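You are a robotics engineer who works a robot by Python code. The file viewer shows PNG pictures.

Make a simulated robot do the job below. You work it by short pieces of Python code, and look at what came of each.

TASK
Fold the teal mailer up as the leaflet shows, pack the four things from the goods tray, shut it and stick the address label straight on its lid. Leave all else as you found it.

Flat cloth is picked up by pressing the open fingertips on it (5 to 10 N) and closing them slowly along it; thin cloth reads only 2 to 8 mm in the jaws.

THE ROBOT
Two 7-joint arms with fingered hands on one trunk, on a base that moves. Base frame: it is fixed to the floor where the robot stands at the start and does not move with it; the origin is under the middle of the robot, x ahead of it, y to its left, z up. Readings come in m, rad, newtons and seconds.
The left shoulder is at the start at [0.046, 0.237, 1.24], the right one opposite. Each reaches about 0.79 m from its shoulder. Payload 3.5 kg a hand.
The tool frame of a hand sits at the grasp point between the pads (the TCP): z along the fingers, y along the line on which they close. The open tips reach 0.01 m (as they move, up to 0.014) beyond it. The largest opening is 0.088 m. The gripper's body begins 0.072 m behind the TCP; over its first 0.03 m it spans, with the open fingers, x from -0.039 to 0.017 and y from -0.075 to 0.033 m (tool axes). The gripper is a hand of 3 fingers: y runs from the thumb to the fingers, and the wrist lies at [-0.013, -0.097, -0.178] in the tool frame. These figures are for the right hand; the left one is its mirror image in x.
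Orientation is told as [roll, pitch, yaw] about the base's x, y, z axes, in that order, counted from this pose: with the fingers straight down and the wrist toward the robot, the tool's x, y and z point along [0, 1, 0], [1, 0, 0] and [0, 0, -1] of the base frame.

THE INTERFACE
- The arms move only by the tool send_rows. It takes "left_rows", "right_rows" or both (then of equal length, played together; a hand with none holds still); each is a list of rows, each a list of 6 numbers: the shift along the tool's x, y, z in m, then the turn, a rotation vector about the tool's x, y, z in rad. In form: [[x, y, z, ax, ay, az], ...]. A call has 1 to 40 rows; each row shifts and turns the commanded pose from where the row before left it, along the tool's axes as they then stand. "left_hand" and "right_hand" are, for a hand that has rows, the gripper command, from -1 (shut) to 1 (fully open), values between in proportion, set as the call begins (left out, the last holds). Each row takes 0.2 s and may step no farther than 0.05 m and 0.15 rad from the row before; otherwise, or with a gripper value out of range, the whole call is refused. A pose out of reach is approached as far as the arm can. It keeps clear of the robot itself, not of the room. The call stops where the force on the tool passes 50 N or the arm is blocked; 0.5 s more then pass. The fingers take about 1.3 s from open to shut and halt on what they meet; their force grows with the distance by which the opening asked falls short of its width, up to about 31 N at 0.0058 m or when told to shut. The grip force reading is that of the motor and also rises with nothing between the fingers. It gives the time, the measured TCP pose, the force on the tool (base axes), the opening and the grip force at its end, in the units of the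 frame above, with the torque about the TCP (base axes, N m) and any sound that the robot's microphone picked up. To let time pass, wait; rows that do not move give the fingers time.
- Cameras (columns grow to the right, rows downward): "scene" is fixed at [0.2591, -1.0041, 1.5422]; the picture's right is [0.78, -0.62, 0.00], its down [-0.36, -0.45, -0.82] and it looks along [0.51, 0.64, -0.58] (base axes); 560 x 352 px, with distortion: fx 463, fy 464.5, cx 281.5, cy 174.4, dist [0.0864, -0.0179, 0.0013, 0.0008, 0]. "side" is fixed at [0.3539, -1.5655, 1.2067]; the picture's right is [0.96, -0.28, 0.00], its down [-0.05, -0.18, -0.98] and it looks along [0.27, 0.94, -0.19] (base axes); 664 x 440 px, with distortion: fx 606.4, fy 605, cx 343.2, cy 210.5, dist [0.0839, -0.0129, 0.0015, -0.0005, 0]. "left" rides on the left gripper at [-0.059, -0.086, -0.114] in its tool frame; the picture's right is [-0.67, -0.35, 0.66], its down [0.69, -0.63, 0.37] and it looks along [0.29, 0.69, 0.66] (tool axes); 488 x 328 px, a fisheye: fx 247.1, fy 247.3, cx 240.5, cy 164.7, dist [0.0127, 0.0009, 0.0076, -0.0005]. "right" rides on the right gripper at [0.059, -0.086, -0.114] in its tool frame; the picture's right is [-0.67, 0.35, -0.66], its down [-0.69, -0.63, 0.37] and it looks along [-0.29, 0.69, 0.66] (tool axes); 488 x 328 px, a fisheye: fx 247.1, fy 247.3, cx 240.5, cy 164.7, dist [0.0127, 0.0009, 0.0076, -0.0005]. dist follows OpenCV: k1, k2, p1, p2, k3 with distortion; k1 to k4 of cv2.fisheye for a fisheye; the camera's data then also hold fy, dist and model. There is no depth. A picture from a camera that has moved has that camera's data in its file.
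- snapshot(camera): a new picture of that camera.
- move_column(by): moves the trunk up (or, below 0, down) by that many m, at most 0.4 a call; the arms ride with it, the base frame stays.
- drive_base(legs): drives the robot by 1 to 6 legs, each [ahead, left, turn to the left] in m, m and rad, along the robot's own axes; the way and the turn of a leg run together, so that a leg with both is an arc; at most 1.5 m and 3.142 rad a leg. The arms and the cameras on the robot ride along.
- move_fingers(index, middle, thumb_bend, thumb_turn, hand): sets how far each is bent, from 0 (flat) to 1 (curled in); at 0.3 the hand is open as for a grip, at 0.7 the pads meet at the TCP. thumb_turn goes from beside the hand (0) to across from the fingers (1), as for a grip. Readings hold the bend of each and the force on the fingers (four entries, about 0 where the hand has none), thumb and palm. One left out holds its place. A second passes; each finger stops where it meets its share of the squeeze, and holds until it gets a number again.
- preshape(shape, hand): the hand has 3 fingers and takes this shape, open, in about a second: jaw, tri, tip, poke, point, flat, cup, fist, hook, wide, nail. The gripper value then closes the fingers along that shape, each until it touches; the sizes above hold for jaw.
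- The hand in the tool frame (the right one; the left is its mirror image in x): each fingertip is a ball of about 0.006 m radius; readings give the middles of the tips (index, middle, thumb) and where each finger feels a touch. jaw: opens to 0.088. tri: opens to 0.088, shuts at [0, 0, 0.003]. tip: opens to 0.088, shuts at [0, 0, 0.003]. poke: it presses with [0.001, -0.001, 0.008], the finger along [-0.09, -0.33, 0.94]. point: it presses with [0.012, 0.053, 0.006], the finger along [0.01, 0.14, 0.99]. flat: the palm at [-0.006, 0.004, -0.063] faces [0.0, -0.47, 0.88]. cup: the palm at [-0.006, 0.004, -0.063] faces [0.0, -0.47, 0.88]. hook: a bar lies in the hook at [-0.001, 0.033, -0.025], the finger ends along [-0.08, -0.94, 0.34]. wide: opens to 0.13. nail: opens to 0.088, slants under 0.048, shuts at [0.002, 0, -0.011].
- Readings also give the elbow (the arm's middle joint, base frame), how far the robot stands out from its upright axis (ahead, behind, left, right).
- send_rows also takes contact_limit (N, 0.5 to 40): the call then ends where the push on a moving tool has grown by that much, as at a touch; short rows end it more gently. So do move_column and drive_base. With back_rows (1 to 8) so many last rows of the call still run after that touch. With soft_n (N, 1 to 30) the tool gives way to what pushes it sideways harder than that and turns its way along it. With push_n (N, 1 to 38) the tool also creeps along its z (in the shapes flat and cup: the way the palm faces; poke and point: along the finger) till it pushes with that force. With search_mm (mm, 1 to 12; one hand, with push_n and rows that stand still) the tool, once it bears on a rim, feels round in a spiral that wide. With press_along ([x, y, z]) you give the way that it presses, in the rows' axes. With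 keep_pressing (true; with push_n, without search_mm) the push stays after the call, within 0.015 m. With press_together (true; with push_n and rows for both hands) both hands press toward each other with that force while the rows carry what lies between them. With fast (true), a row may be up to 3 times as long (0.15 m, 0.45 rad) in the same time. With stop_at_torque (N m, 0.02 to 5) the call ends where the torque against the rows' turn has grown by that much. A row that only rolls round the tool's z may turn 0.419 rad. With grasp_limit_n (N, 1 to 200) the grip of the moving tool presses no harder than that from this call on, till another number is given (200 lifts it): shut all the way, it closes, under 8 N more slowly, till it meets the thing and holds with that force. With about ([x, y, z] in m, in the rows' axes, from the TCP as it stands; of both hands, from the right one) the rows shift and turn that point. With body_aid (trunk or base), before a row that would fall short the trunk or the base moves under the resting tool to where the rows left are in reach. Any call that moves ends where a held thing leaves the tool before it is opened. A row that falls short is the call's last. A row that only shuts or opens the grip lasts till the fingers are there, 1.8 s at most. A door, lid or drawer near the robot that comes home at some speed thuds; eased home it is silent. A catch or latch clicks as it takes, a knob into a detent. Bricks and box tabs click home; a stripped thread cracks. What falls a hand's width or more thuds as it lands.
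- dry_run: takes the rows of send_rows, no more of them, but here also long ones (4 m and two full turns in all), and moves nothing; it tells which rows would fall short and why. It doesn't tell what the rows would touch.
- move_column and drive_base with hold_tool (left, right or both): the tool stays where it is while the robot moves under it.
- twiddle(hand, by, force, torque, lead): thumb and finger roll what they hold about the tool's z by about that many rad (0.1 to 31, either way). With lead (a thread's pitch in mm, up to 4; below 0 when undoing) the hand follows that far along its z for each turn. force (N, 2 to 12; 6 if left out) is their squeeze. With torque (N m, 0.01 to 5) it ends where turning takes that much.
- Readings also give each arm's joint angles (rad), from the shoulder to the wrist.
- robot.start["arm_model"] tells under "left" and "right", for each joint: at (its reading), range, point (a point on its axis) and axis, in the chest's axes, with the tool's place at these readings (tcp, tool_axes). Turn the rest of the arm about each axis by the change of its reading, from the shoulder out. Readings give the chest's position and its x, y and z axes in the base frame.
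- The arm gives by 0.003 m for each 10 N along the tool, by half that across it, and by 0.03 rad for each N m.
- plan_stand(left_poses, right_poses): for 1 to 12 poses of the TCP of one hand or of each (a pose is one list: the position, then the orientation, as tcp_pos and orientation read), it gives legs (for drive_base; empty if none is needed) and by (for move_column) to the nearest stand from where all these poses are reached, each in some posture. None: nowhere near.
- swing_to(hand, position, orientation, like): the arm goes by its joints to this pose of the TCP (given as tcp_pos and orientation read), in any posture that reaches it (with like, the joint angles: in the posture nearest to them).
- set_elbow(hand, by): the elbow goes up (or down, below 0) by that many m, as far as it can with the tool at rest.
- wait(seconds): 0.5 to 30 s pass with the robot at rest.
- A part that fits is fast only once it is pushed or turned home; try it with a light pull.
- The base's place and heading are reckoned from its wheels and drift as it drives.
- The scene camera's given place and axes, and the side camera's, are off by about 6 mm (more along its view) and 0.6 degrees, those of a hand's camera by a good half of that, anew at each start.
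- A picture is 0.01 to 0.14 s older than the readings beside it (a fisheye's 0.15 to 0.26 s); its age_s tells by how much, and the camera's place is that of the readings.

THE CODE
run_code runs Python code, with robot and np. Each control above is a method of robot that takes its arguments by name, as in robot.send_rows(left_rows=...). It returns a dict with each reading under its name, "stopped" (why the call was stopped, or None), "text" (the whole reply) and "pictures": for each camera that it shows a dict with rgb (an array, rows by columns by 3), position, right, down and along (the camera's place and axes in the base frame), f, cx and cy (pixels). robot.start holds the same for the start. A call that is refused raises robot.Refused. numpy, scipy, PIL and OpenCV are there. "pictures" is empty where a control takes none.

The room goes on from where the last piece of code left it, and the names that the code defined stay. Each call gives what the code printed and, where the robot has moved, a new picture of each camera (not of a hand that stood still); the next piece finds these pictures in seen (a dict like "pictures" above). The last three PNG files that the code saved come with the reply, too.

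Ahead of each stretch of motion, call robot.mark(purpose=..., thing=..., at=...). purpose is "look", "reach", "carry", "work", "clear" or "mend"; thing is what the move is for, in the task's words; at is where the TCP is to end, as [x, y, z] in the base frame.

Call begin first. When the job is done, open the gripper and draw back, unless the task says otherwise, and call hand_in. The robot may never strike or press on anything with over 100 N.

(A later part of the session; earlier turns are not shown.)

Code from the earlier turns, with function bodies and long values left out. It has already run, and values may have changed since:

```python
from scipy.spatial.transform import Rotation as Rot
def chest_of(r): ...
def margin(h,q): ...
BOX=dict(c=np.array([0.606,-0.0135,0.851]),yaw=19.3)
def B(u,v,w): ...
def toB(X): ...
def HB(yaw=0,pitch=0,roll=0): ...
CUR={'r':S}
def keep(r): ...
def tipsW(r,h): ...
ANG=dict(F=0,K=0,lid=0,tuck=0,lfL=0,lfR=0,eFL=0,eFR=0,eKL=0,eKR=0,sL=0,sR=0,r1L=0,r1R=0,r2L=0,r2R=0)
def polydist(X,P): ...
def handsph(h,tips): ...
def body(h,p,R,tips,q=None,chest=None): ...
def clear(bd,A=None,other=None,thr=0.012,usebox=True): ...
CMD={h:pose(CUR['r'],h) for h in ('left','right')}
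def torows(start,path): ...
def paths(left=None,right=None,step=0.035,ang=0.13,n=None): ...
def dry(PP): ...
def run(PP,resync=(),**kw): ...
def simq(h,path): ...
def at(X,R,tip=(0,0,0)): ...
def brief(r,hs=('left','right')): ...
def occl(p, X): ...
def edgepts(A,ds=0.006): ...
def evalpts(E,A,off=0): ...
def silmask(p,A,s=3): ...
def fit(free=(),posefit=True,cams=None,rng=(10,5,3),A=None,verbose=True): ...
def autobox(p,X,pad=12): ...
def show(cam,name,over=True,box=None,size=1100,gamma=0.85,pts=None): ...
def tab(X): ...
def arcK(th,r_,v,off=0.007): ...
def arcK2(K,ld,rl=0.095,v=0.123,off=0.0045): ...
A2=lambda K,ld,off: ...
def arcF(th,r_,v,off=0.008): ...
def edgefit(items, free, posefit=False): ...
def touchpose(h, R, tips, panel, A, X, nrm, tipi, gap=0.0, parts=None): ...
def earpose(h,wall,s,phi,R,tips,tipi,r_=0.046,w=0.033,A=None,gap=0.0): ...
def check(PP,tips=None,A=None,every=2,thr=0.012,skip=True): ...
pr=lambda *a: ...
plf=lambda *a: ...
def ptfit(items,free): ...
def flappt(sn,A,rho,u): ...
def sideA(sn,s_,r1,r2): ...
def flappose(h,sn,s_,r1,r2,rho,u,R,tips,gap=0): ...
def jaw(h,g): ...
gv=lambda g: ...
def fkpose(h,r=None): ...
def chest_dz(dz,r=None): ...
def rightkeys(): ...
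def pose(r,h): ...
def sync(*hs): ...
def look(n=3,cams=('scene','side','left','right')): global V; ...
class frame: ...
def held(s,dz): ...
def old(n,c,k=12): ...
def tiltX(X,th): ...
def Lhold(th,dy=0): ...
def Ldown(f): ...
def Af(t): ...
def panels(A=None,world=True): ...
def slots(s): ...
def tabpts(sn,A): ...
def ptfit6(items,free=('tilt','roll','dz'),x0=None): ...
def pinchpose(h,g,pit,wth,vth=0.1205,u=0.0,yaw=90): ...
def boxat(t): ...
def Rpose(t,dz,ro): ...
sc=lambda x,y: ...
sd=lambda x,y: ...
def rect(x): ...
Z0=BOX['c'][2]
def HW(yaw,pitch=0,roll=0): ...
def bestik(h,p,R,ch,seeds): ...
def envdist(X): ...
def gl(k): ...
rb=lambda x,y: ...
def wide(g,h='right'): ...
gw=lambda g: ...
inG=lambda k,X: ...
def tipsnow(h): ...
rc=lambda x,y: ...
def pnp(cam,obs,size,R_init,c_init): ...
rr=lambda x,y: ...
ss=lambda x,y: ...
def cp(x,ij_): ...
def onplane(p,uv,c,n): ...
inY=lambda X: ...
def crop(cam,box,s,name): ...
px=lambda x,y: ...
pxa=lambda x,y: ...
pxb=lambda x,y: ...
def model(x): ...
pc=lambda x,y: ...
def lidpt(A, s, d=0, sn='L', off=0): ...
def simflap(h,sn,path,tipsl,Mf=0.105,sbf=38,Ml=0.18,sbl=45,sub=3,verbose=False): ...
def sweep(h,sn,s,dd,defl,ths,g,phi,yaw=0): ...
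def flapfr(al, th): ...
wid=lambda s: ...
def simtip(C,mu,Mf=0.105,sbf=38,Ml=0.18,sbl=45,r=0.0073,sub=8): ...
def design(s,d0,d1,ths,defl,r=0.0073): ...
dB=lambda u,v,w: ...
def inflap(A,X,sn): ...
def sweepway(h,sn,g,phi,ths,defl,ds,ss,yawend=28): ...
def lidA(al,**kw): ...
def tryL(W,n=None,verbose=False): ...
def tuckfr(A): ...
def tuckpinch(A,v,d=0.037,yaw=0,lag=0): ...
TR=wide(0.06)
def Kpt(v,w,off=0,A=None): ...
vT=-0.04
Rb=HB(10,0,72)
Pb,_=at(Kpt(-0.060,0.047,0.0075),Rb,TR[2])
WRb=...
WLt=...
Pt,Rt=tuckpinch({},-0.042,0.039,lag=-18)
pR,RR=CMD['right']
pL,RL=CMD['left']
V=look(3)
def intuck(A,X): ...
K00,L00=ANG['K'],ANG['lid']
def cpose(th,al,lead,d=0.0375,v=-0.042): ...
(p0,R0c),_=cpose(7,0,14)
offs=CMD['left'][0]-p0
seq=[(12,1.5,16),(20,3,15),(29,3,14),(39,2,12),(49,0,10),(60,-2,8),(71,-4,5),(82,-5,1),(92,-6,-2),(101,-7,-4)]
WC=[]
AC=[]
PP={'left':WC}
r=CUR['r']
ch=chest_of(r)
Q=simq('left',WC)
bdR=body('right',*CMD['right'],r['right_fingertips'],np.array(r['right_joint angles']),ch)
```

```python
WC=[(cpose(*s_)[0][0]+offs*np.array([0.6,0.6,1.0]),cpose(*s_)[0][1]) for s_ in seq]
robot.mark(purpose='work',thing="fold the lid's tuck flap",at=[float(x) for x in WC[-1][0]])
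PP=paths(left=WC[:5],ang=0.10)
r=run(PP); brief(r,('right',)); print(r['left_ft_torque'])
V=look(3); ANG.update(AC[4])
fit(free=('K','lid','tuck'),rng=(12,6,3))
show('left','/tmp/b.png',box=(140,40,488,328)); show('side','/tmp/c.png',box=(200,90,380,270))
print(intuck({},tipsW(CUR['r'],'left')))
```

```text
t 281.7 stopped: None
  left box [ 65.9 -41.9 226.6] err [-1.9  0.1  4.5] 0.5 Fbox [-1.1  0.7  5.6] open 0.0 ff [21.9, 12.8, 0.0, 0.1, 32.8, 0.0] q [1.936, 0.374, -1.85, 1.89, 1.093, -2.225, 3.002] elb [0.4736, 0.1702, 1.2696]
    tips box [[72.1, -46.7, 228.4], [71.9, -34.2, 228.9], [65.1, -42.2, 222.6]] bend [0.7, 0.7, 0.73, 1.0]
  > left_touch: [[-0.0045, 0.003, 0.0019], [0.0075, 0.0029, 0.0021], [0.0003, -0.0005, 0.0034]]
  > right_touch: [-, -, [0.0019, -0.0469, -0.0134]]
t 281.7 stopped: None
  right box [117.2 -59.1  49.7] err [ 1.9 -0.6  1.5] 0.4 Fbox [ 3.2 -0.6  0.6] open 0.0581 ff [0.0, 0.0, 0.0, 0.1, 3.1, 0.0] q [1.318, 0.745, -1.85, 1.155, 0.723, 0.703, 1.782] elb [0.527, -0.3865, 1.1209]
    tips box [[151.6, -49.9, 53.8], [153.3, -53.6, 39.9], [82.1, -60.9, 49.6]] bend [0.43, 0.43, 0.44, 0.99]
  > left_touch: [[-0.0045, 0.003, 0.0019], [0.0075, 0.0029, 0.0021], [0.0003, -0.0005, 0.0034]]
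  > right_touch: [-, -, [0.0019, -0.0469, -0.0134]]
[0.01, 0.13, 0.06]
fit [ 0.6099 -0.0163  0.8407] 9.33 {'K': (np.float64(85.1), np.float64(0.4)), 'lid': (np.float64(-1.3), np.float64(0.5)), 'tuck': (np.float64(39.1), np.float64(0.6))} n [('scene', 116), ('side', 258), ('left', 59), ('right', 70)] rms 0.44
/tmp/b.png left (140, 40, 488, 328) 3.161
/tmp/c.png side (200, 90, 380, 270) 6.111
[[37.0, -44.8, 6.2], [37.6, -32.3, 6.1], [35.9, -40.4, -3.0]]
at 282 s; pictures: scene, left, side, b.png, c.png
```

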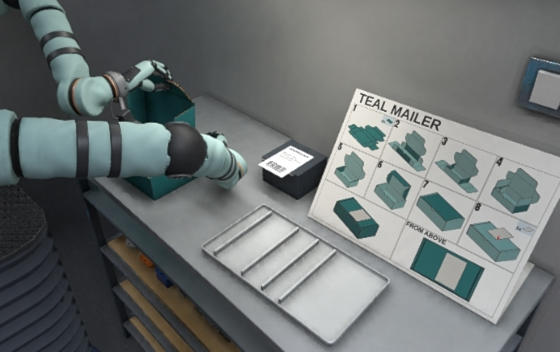

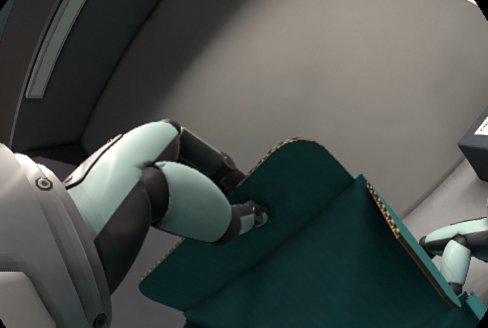

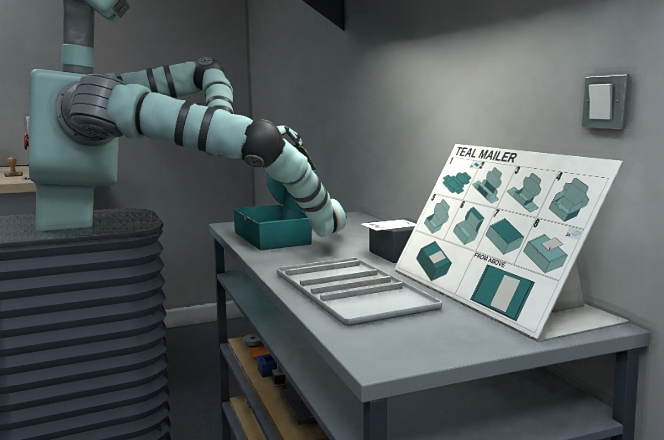

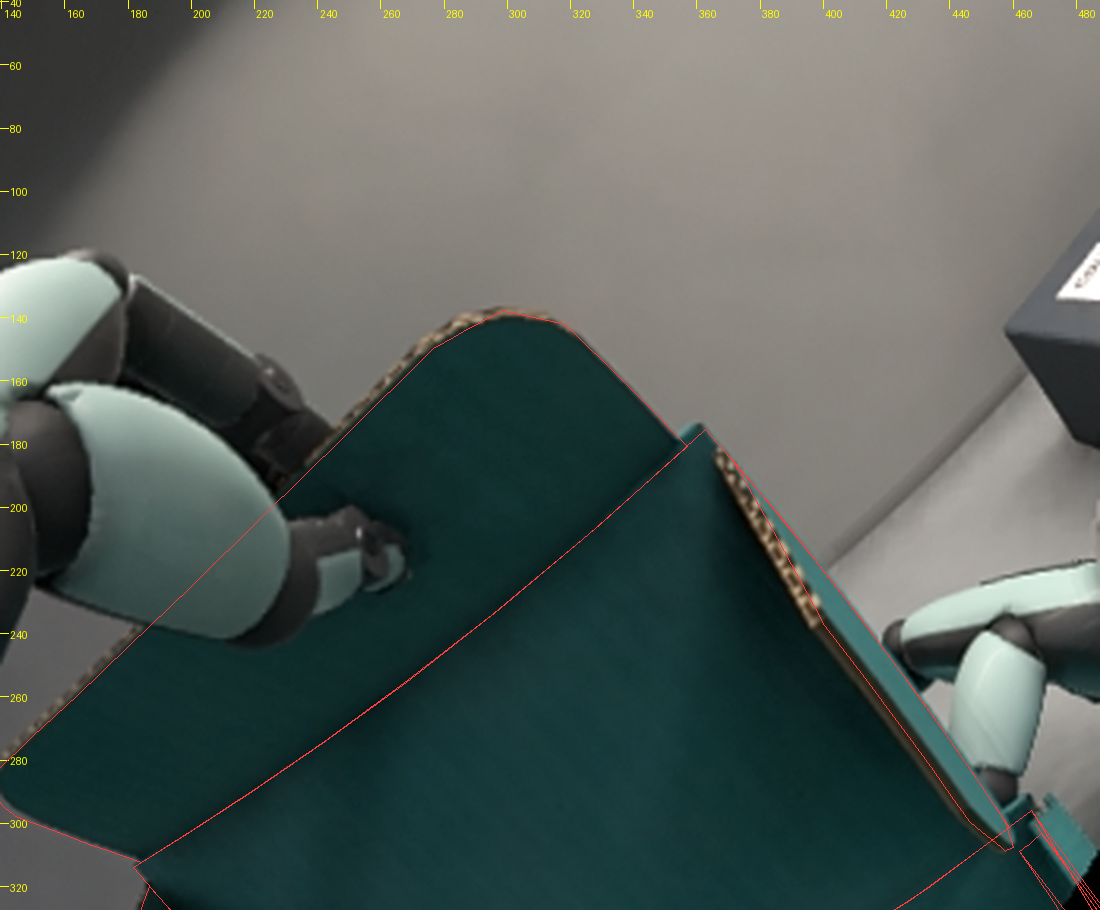

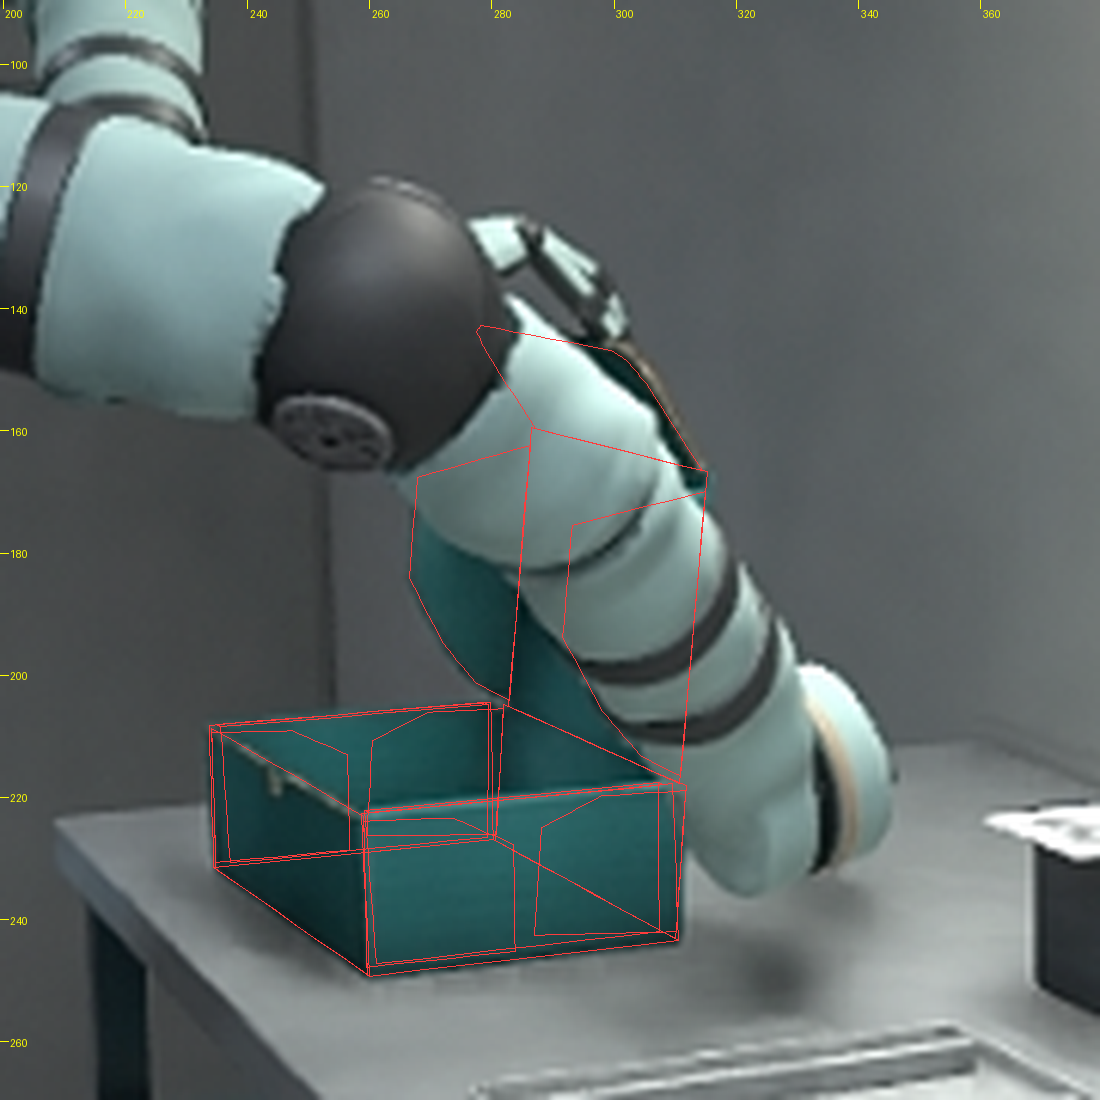

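```python
K00,L00=85.0,-3.4
seq2=[(52,0,13),(62,-1.5,9),(72,-3,6),(82,-4.5,2),(92,-5.5,-1),(101,-6,-3)]
v_=toB(CMD['left'][0])[1]
WC2=[];AC2=[]
for s_ in seq2:
    (p,R),A=cpose(*s_,d=0.037,v=v_); WC2.append((p+dB(0.003,0,-0.0035),R)); AC2.append(A)
print((toB(CMD['left'][0])*1000).round(1),[(toB(p)*1000).round(0).tolist() for p,R in WC2])
PP=paths(left=WC2,ang=0.10)
t=robot.dry_run(left_rows=torows(CMD['left'],PP['left']))['text']; print(t)
print([q.round(2).tolist() for q,e in simq('left',PP['left'])[::2]])
if 'every row is in reach' in t:
    r=run(PP); brief(r,('right',)); print(r['left_ft_torque'])
    V=look(3); ANG.update(AC2[-1])
    fit(free=('K','lid','tuck'),rng=(12,6,3))
    show('left','/tmp/b.png',box=(100,40,488,328)); show('side','/tmp/c.png',box=(200,90,380,270))
    print(intuck({},tipsW(CUR['r'],'left')))
```

```text
[ 66.8 -40.2 222.1] [[66.0, -40.0, 218.0], [66.0, -40.0, 214.0], [66.0, -40.0, 208.0], [67.0, -40.0, 202.0], [67.0, -40.0, 196.0], [67.0, -40.0, 190.0]]
every row is in reach
left fingertips at the last pose, as now bent (base frame): [[0.688, -0.05, 1.037], [0.685, -0.037, 1.038], [0.684, -0.046, 1.029]]
[[1.69, 0.39, -1.7, 1.86, 0.84, -2.33, 2.86], [1.42, 0.36, -1.6, 1.79, 0.38, -2.34, 2.67], [1.25, 0.31, -1.56, 1.65, -0.05, -2.23, 2.56]]
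t 283.4 stopped: None
  left box [ 65.7 -41.  195.1] err [-1.7 -0.8  5.4] 0.8 Fbox [-1.   0.4  5.9] open 0.0 ff [20.5, 14.9, 0.0, 0.0, 28.3, 0.0] q [1.457, 0.264, -1.824, 1.599, 0.377, -2.611, 3.03] elb [0.4697, 0.1795, 1.1078]
    tips box [[69.9, -45.8, 200.1], [69.0, -31.5, 201.3], [67.7, -41.0, 191.8]] bend [0.7, 0.7, 0.73, 1.0]
  > left_touch: [[-0.005, 0.0028, 0.0037], [0.0098, 0.0032, 0.003], [-0.0002, 0.0001, 0.0026]]
  > right_touch: [-, -, [0.0006, -0.048, -0.0142]]
t 283.4 stopped: None
  right box [117.2 -56.7  49.5] err [ 2.5 -1.   1.3] 0.4 Fbox [ 3.9  0.2 -0.7] open 0.0603 ff [0.1, 0.1, 0.0, 0.0, 3.5, 0.0] q [1.323, 0.756, -1.845, 1.173, 0.73, 0.691, 1.778] elb [0.5294, -0.3898, 1.1186]
    tips box [[151.4, -47.0, 53.5], [153.2, -50.6, 39.7], [80.3, -60.1, 47.9]] bend [0.43, 0.43, 0.42, 0.99]
  > left_touch: [[-0.005, 0.0028, 0.0037], [0.0098, 0.0032, 0.003], [-0.0002, 0.0001, 0.0026]]
  > right_touch: [-, -, [0.0006, -0.048, -0.0142]]
[0.06, -0.09, -0.03]
fit [ 0.6096 -0.0169  0.8407] 8.97 {'K': (np.float64(83.6), np.float64(0.4)), 'lid': (np.float64(-8.1), np.float64(0.6)), 'tuck': (np.float64(97.1), np.float64(0.5))} n [('scene', 140), ('side', 206), ('left', 73), ('right', 79)] rms 0.54
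/tmp/b.png left (100, 40, 488, 328) 2.835
/tmp/c.png side (200, 90, 380, 270) 6.111
[[36.2, -44.8, 5.0], [37.4, -30.5, 6.1], [37.4, -39.9, -3.5]]
at 284 s; pictures: scene, left, side, b.png, c.png
```

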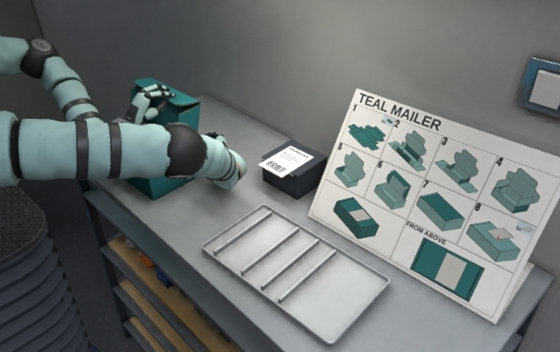

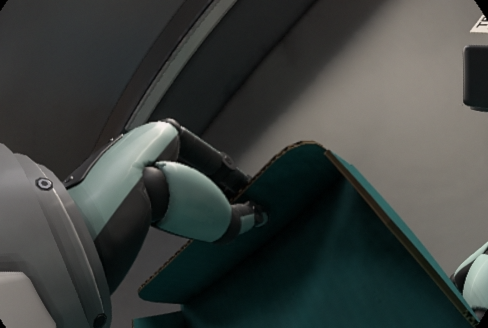

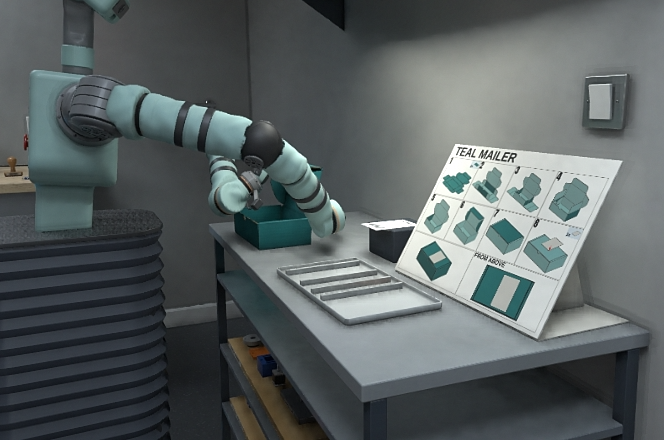

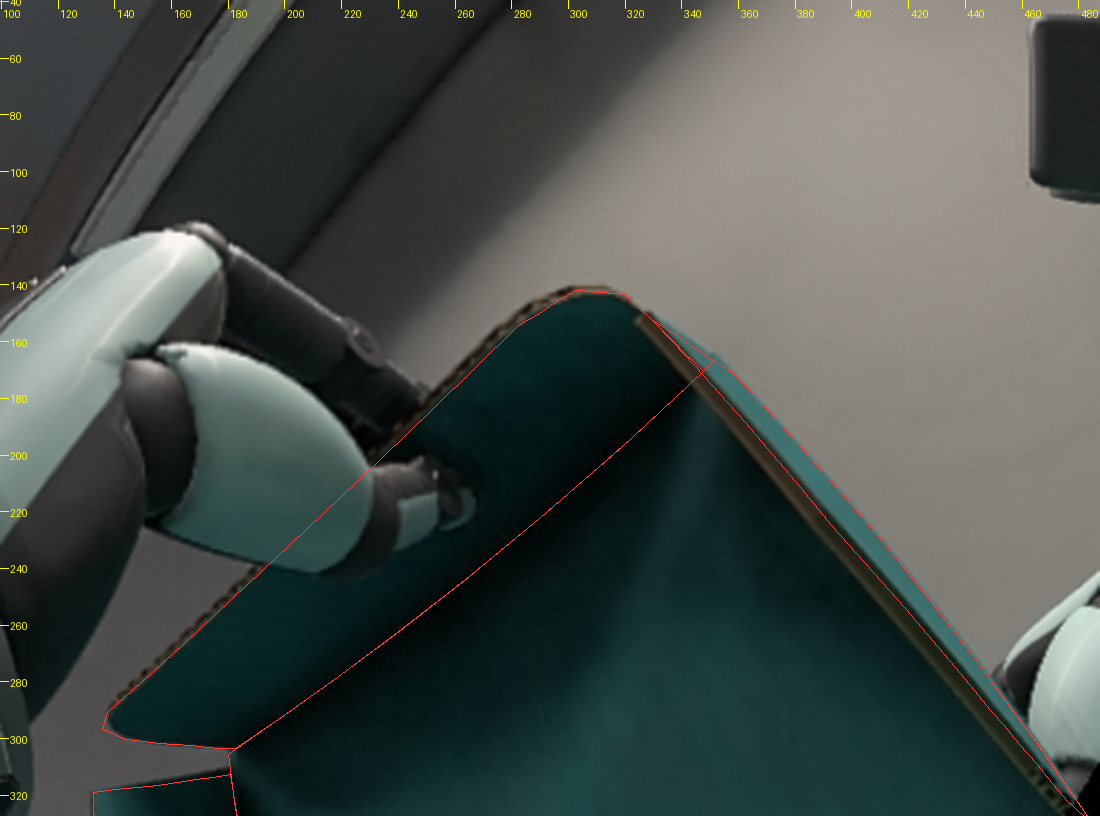

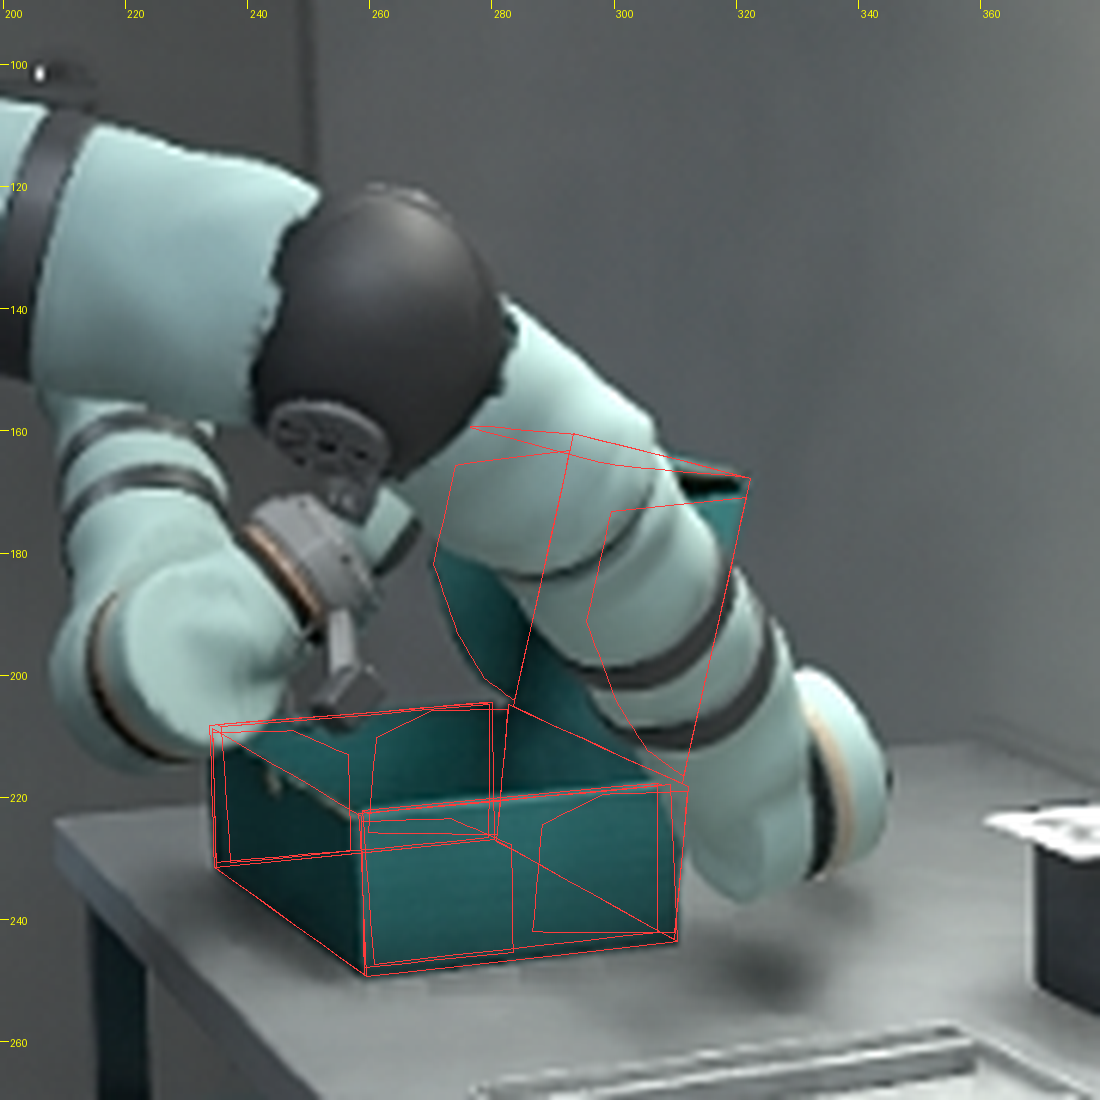

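```python
BOX['c']=np.array([0.6096,-0.0167,Z0]); BOX['yaw']=9.2
K00,L00=84.3,-2.5
GD=0.039; TD=jaw('left',GD); vT=-0.058
def dA(th,eps,K=None):
    K=float(np.interp(eps,[70,98],[90,K00])) if K is None else K
    return {'K':K,'lid':180-eps-K,'tuck':th}
def dpose(th,eps,d,gap=0.001,pmax=0,K=None,r_=0.007,v=None):
    A=dA(th,eps,K); c,e,nl,t,nt,ang=tuckfr(A); X=B(*(c+d*t+r_*nt+[0,vT if v is None else v,0])); P=panels(A)
    Sx,Sr,Sn=handsph('left',TD); k=np.array([q[:5] in('index','middl') for q in Sn])
    for pit in np.arange(pmax,-80,-0.25):
        R=HB(0,pit,0); p,_=at(X,R,TD[2]); Y=Sx[k]@R.T+p
        if min((polydist(Y,P[n])-Sr[k]-0.0013).min() for n in ('lid','tuck'))>=gap and ((Y-P['lid'][0])@dB(*nl))[np.argmax(Sx[k][:,2])]>0 or eps>75: break
    return (p,R),A,pit
Dseq=[(53,98,.047),(58,85,.046),(63,74,.045),(69,66,.044),(76,60,.043),(84,55,.042),(93,50,.0405),(101,45,.039),(106,39,.038),(108,33,.0375),(108,27,.037),(108,21,.037)]
WD=[dpose(*s_,pmax=-4) for s_ in Dseq]
back=[cpose(*s_,d=0.037,v=v_)[0] for s_ in [(86,-4.5,1),(72,-2.5,5),(60,-0.8,6),(54,0,6)]]
back=[(p+dB(0.002,0,-0.003+0.0005*i),R) for i,(p,R) in enumerate(back)]
PPb=paths(left=back,ang=0.12); pb,Rb_=back[-1]
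p1,R1_=WD[0][0]
Wo=[(pb-Rb_[:,2]*0.022,Rb_),(pb-Rb_[:,2]*0.044+dB(0,-0.004,0.006),HB(0,-40,0)),(p1+dB(-0.022,0.003,0.032),HB(0,-16,0)),(p1+dB(0.002,0,0.008),R1_)]
sv=dict(CMD); CMD['left']=PPb['left'][-1]; PPo=paths(left=Wo,step=0.025,ang=0.12); CMD.update(sv)
r=CUR['r']; ch=chest_of(r); allp=PPb['left']+PPo['left']+[w[0] for w in WD]; Q=simq('left',allp); bdR=body('right',*CMD['right'],r['right_fingertips'],np.array(r['right_joint angles']),ch)
n0=len(PPb['left']); n1=n0+len(PPo['left'])
for i in range(n0,len(allp)):
    A=dA(53,98) if i<n1 else WD[i-n1][1]; p,R=allp[i]; q,e=Q[i]
    print(i,(toB(p)*1000).round(0),'' if i<n1 else (Dseq[i-n1][:2],WD[i-n1][2]),'m%.2f e%.3f'%(margin('left',q),e),clear(body('left',p,R,TD,q,ch),A,bdR,0.009))
dry({'left':allp})
```

```text
5 [ 46. -40. 234.]  m0.55 e0.000 
6 [ 33. -43. 247.]  m0.52 e0.000 
7 [ 30. -45. 255.]  m0.52 e0.000 
8 [ 38. -48. 261.]  m0.46 e0.000 
9 [ 50. -52. 265.]  m0.39 e0.000 
10 [ 64. -55. 267.]  m0.35 e0.000 
11 [ 77. -57. 261.]  m0.33 e0.000 
12 [ 91. -58. 243.]  m0.35 e0.000 thumb2~tuck:7
13 [ 89. -58. 235.] ((53, 98), np.float64(-4.0)) m0.37 e0.000 thumb2~tuck:0
14 [ 47. -58. 225.] ((58, 85), np.float64(-4.0)) m0.24 e0.000 thumb2~tuck:0
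15 [ 15. -58. 209.] ((63, 74), np.float64(-4.0)) m0.11 e0.000 thumb2~tuck:0
16 [ -4. -58. 192.] ((69, 66), np.float64(-4.0)) m0.10 e0.000 thumb2~tuck:0 index3~lid:3 index3~tuck:3 middle3~lid:3 middle3~tuck:3
17 [-16. -58. 179.] ((76, 60), np.float64(-10.75)) m0.22 e0.000 thumb2~tuck:0 middle3~lid:1 middle3~tuck:1 index3~lid:2 index3~tuck:2
18 [-24. -58. 168.] ((84, 55), np.float64(-19.25)) m0.35 e0.000 thumb2~tuck:0 middle3~lid:1 index3~lid:2 index3~tuck:2 middle3~tuck:2
19 [-28. -58. 154.] ((93, 50), np.float64(-23.25)) m0.39 e0.000 thumb2~tuck:0 middle3~lid:1 index3~lid:2 index3~tuck:7 middle3~tuck:7
20 [-30. -58. 141.] ((101, 45), np.float64(-24.5)) m0.41 e0.000 thumb2~tuck:0 middle3~lid:1 index3~lid:2
21 [-33. -58. 129.] ((106, 39), np.float64(-27.25)) m0.44 e0.000 thumb2~tuck:0 middle3~lid:1 index3~lid:2
22 [-37. -59. 117.] ((108, 33), np.float64(-31.5)) m0.46 e0.000 thumb2~tuck:0 index3~lid:1 middle3~lid:1
23 [-42. -58. 106.] ((108, 27), np.float64(-36.5)) m0.49 e0.000 thumb2~tuck:0 middle3~lid:1 index3~lid:2
24 [-45. -59.  95.] ((108, 21), np.float64(-42.5)) m0.51 e0.000 thumb2~tuck:0 middle3~lid:1 index3~lid:2 thumb2~F:3
every row is in reach
left fingertips at the last pose, as now bent (base frame): [[0.582, -0.086, 0.937], [0.58, -0.072, 0.939], [0.574, -0.082, 0.933]]
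at 284 s; pictures: scene, side
```

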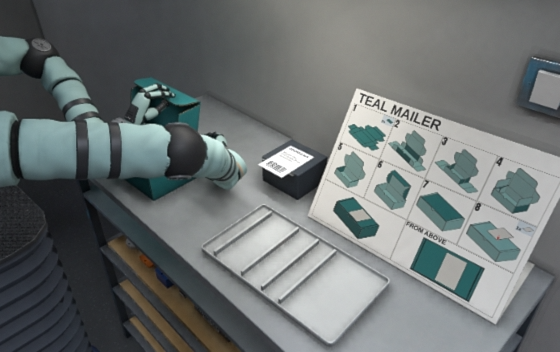

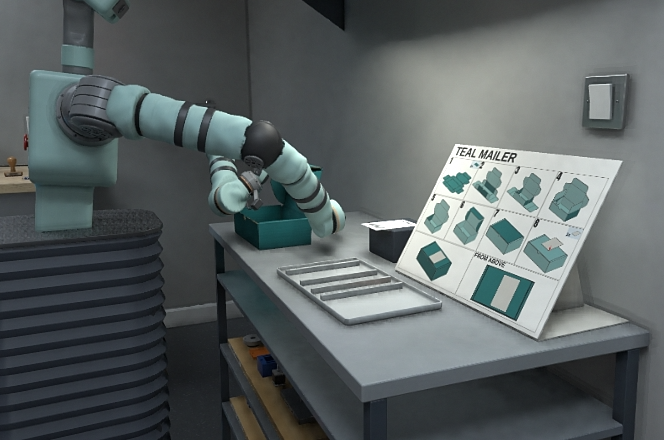

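```python
GD=0.045; TD=jaw('left',GD)
Dseq=[(53,98,.047,-5),(58,85,.046,-8),(63,74,.045,-11),(69,66,.044,-13),(76,60,.043,-15),(84,55,.042,-17),(93,50,.0405,-18),(101,45,.039,-19),(106,39,.038,-20),(108,33,.0375,-20),(108,27,.037,-20),(108,21,.037,-20)]
WD=[dpose(th,e_,d,pmax=pm) for th,e_,d,pm in Dseq]; print([w[2] for w in WD])
p1,R1_=WD[0][0]
Wo=[(pb-Rb_[:,2]*0.024,Rb_),(pb-Rb_[:,2]*0.046+dB(0,-0.004,0.008),HB(0,-40,0)),(p1+dB(-0.024,0.003,0.034),HB(0,-16,0)),(p1+dB(0.002,0,0.010),R1_)]
r=run(PPb); brief(r,('right',))
F=np.array(r['left_force']); 
if np.linalg.norm(F)<4:
    robot.mark(purpose='reach',thing="tuck flap's outer face, to shut the lid",at=[float(x) for x in p1])
    PPo=paths(left=Wo,step=0.025,ang=0.12); PPo['left']=[CMD['left']]*4+PPo['left']
    r=run(PPo,left_hand=gv(GD)); brief(r,('right',))
    V=look(3); ANG.update(dA(53,98))
    fit(free=('K','lid','tuck'),rng=(12,6,3))
    show('left','/tmp/b.png',box=(100,40,488,328)); show('side','/tmp/c.png',box=(200,90,380,270))
    print(intuck({},tipsW(CUR['r'],'left')))
```

```text
[np.float64(-5.0), np.float64(-8.0), np.float64(-11.0), np.float64(-13.0), np.float64(-15.0), np.float64(-17.0), np.float64(-18.0), np.float64(-19.0), np.float64(-20.0), np.float64(-21.25), np.float64(-26.5), np.float64(-32.5)]
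t 285.0 stopped: None
  left box [ 64.7 -40.6 222.4] err [ 0.2 -0.4  2.9] 0.3 Fbox [ 0.3 -0.7  1. ] open 0.0 ff [17.2, 12.0, 0.0, 0.1, 30.6, 0.0] q [1.449, 0.41, -1.41, 1.908, 0.625, -2.269, 2.494] elb [0.4709, 0.2222, 1.1303]
    tips box [[69.5, -45.3, 223.8], [69.1, -31.7, 224.0], [63.2, -40.4, 217.3]] bend [0.7, 0.71, 0.71, 1.0]
  > left_touch: [[-0.0053, 0.0007, 0.0029], [0.0086, 0.0025, 0.0026], [0.0006, -0.0022, 0.0027]]
  > right_touch: [-, -, [0.0015, -0.0486, -0.016]]
t 285.0 stopped: None
  right box [116.7 -55.7  49.3] err [ 1.5 -0.5  1.1] 0.4 Fbox [ 1.  -0.1  0.3] open 0.0593 ff [0.0, 0.1, 0.0, 0.1, 0.5, 0.0] q [1.321, 0.757, -1.843, 1.178, 0.731, 0.688, 1.777] elb [0.5258, -0.3891, 1.1195]
    tips box [[150.9, -45.8, 53.2], [152.6, -49.5, 39.3], [78.2, -61.1, 49.0]] bend [0.43, 0.43, 0.43, 0.99]
  > left_touch: [[-0.0053, 0.0007, 0.0029], [0.0086, 0.0025, 0.0026], [0.0006, -0.0022, 0.0027]]
  > right_touch: [-, -, [0.0015, -0.0486, -0.016]]
t 289.2 stopped: None
  left box [ 92.3 -59.2 247.8] err [-1.4 -0.7  1.7] 0.4 Fbox [0.9 0.7 0.2] open 0.0444 ff [0.0, 0.0, 0.1, 0.1, 0.1, 0.1] q [1.496, 0.253, -0.813, 1.456, 1.342, -2.206, 1.932] elb [0.4805, 0.1747, 1.1493]
    tips box [[120.6, -63.4, 246.1], [120.3, -49.7, 246.3], [63.1, -59.1, 242.5]] bend [0.49, 0.5, 0.5, 1.0]
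  > right_touch: [-, -, [0.0021, -0.0473, -0.0148]]
t 289.2 stopped: None
  right box [117.2 -55.8  50. ] err [ 2.  -0.7  1.8] 0.5 Fbox [ 0.9  0.1 -0.5] open 0.058 ff [0.0, 0.1, 0.0, 0.0, 0.5, 0.0] q [1.323, 0.761, -1.841, 1.183, 0.735, 0.684, 1.773] elb [0.5258, -0.3891, 1.1195]
    tips box [[151.4, -46.0, 54.0], [153.2, -49.7, 40.2], [81.2, -59.1, 49.1]] bend [0.43, 0.43, 0.44, 0.99]
  > right_touch: [-, -, [0.0021, -0.0473, -0.0148]]
fit [ 0.6089 -0.0171  0.8407] 8.67 {'K': (np.float64(85.3), np.float64(0.4)), 'lid': (np.float64(-3.9), np.float64(0.6)), 'tuck': (np.float64(58.8), np.float64(0.7))} n [('scene', 190), ('side', 257), ('left', 133), ('right', 65)] rms 0.58
/tmp/b.png left (100, 40, 488, 328) 2.835
/tmp/c.png side (200, 90, 380, 270) 6.111
[[10.2, -61.9, 60.2], [10.6, -48.2, 60.1], [52.1, -58.2, 20.7]]
at 289 s; pictures: scene, left, side, b.png, c.png
```

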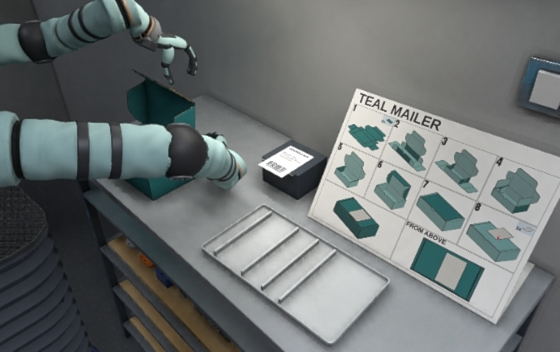

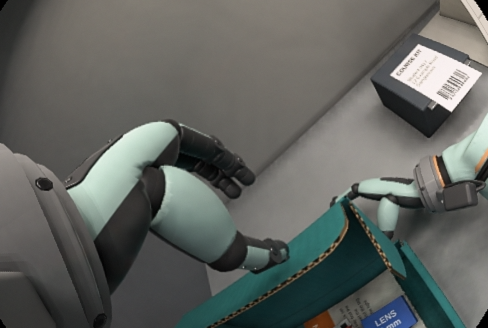

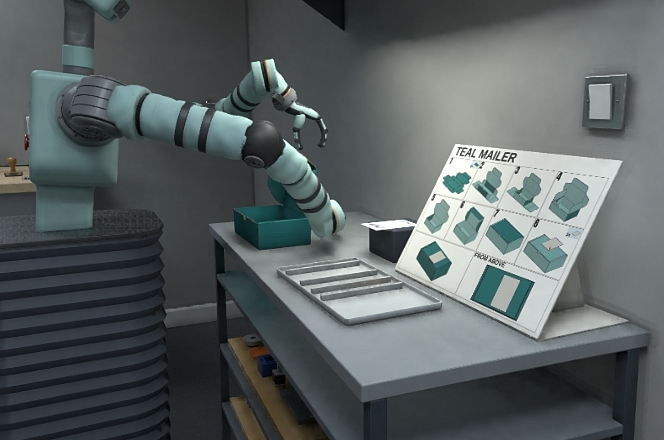

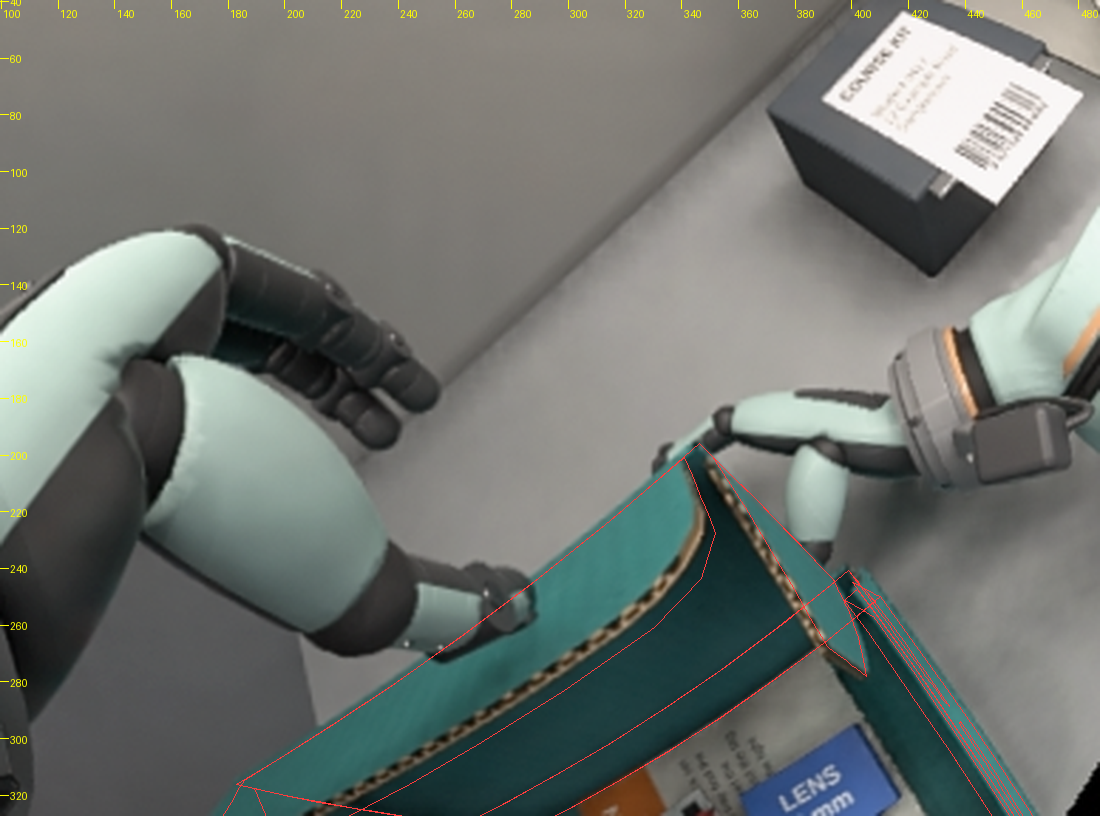

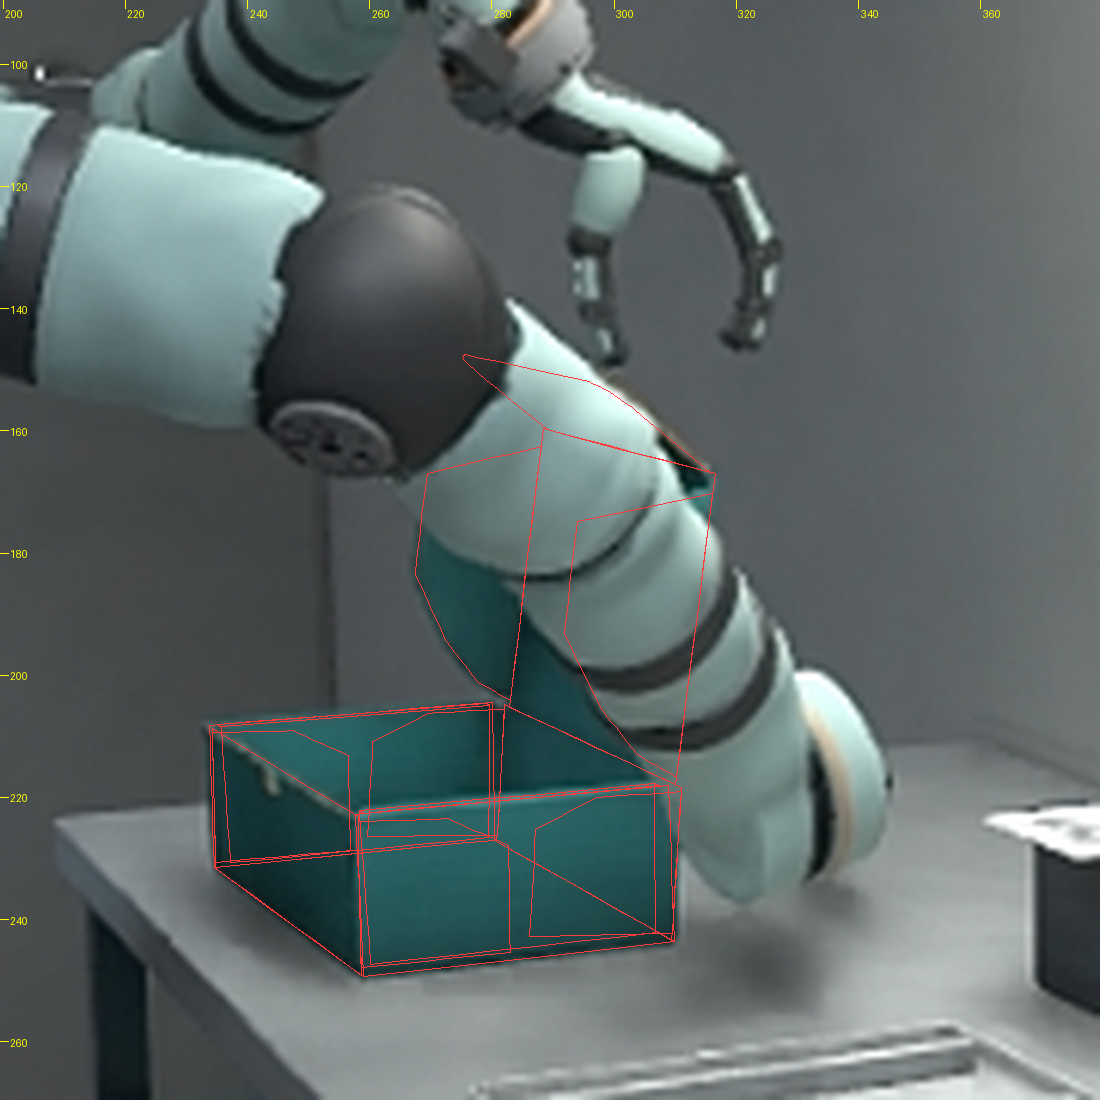

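```python
Vlab5=dict(V)
BOX['c']=np.array([0.6092,-0.017,Z0]); BOX['yaw']=8.9; K00=85.0
Dseq=[(55,98.5,.047,-5),(59,85,.046,-8),(64,74,.045,-11),(70,66,.044,-13),(77,60,.043,-15),(85,55,.042,-17)]
WD=[dpose(th,e_,d,pmax=pm) for th,e_,d,pm in Dseq]
eL=[dB(-0.0014,-0.0007,0.0017+0.0015*i/5) for i in range(6)]
Wc=[(w[0][0]-e,w[0][1]) for w,e in zip(WD,eL)]
robot.mark(purpose='work',thing='shut the lid, flaps inside',at=[float(x) for x in B(-0.035,-0.058,0.076)])
PP=paths(left=Wc[:1],n=2); sv=CMD['left']; CMD['left']=Wc[0]; PP['left']+=paths(left=Wc[1:],step=0.014)['left']; CMD['left']=sv
print(len(PP['left'])); dry(PP)
r=run(PP); brief(r,('right',))
V=look(3); ANG.update(WD[-1][1])
fit(free=('K','lid','tuck'),rng=(12,6,3))
show('left','/tmp/b.png',box=(100,40,488,328)); show('side','/tmp/c.png',box=(200,110,360,270)); show('right','/tmp/a.png')
print(intuck({},tipsW(CUR['r'],'left')))
```

```text
12
every row is in reach
left fingertips at the last pose, as now bent (base frame): [[0.628, -0.078, 1.011], [0.625, -0.064, 1.011], [0.573, -0.082, 0.995]]
t 292.0 stopped: None
  left box [-20.3 -57.7 166.7] err [-1.5  0.1  2.8] 0.3 Fbox [-0.6 -1.4  3.1] open 0.0456 ff [0.1, 0.0, 0.1, 0.1, 2.9, 0.0] q [1.299, 0.272, -1.117, 1.974, 1.306, -2.557, 2.543] elb [0.4608, 0.1932, 1.0823]
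    tips box [[7.7, -62.0, 170.8], [7.4, -48.3, 170.9], [-49.0, -57.6, 156.0]] bend [0.49, 0.5, 0.49, 1.0]
  > left_touch: [-, -, [-0.0008, -0.0325, 0.0092]]
t 292.0 stopped: None
  right box [116.1 -53.6  48.4] err [0.2 0.7 0.2] 0.3 Fbox [0.6 0.7 0.5] open 0.0588 ff [0.0, 0.0, 0.0, 0.0, 0.0, 0.0] q [1.321, 0.754, -1.845, 1.175, 0.731, 0.689, 1.777] elb [0.5274, -0.3895, 1.1212]
    tips box [[150.3, -43.6, 52.3], [152.0, -47.2, 38.5], [79.1, -58.7, 47.5]] bend [0.43, 0.43, 0.44, 0.99]
  > left_touch: [-, -, [-0.0008, -0.0325, 0.0092]]
fit [ 0.6081 -0.0156  0.8407] 7.92 {'K': (np.float64(89.6), np.float64(0.2)), 'lid': (np.float64(35.5), np.float64(0.3)), 'tuck': (np.float64(87.7), np.float64(1.6))} n [('scene', 94), ('side', 221), ('left', 141), ('right', 100)] rms 0.49
/tmp/b.png left (100, 40, 488, 328) 2.835
/tmp/c.png side (200, 110, 360, 270) 6.875
/tmp/a.png right (0, 154, 323, 328) 3.406
[[-14.1, -63.4, -9.8], [-13.7, -49.7, -9.5], [41.6, -60.0, 8.5]]
at 292 s; pictures: scene, left, side, b.png, c.png, a.png
```

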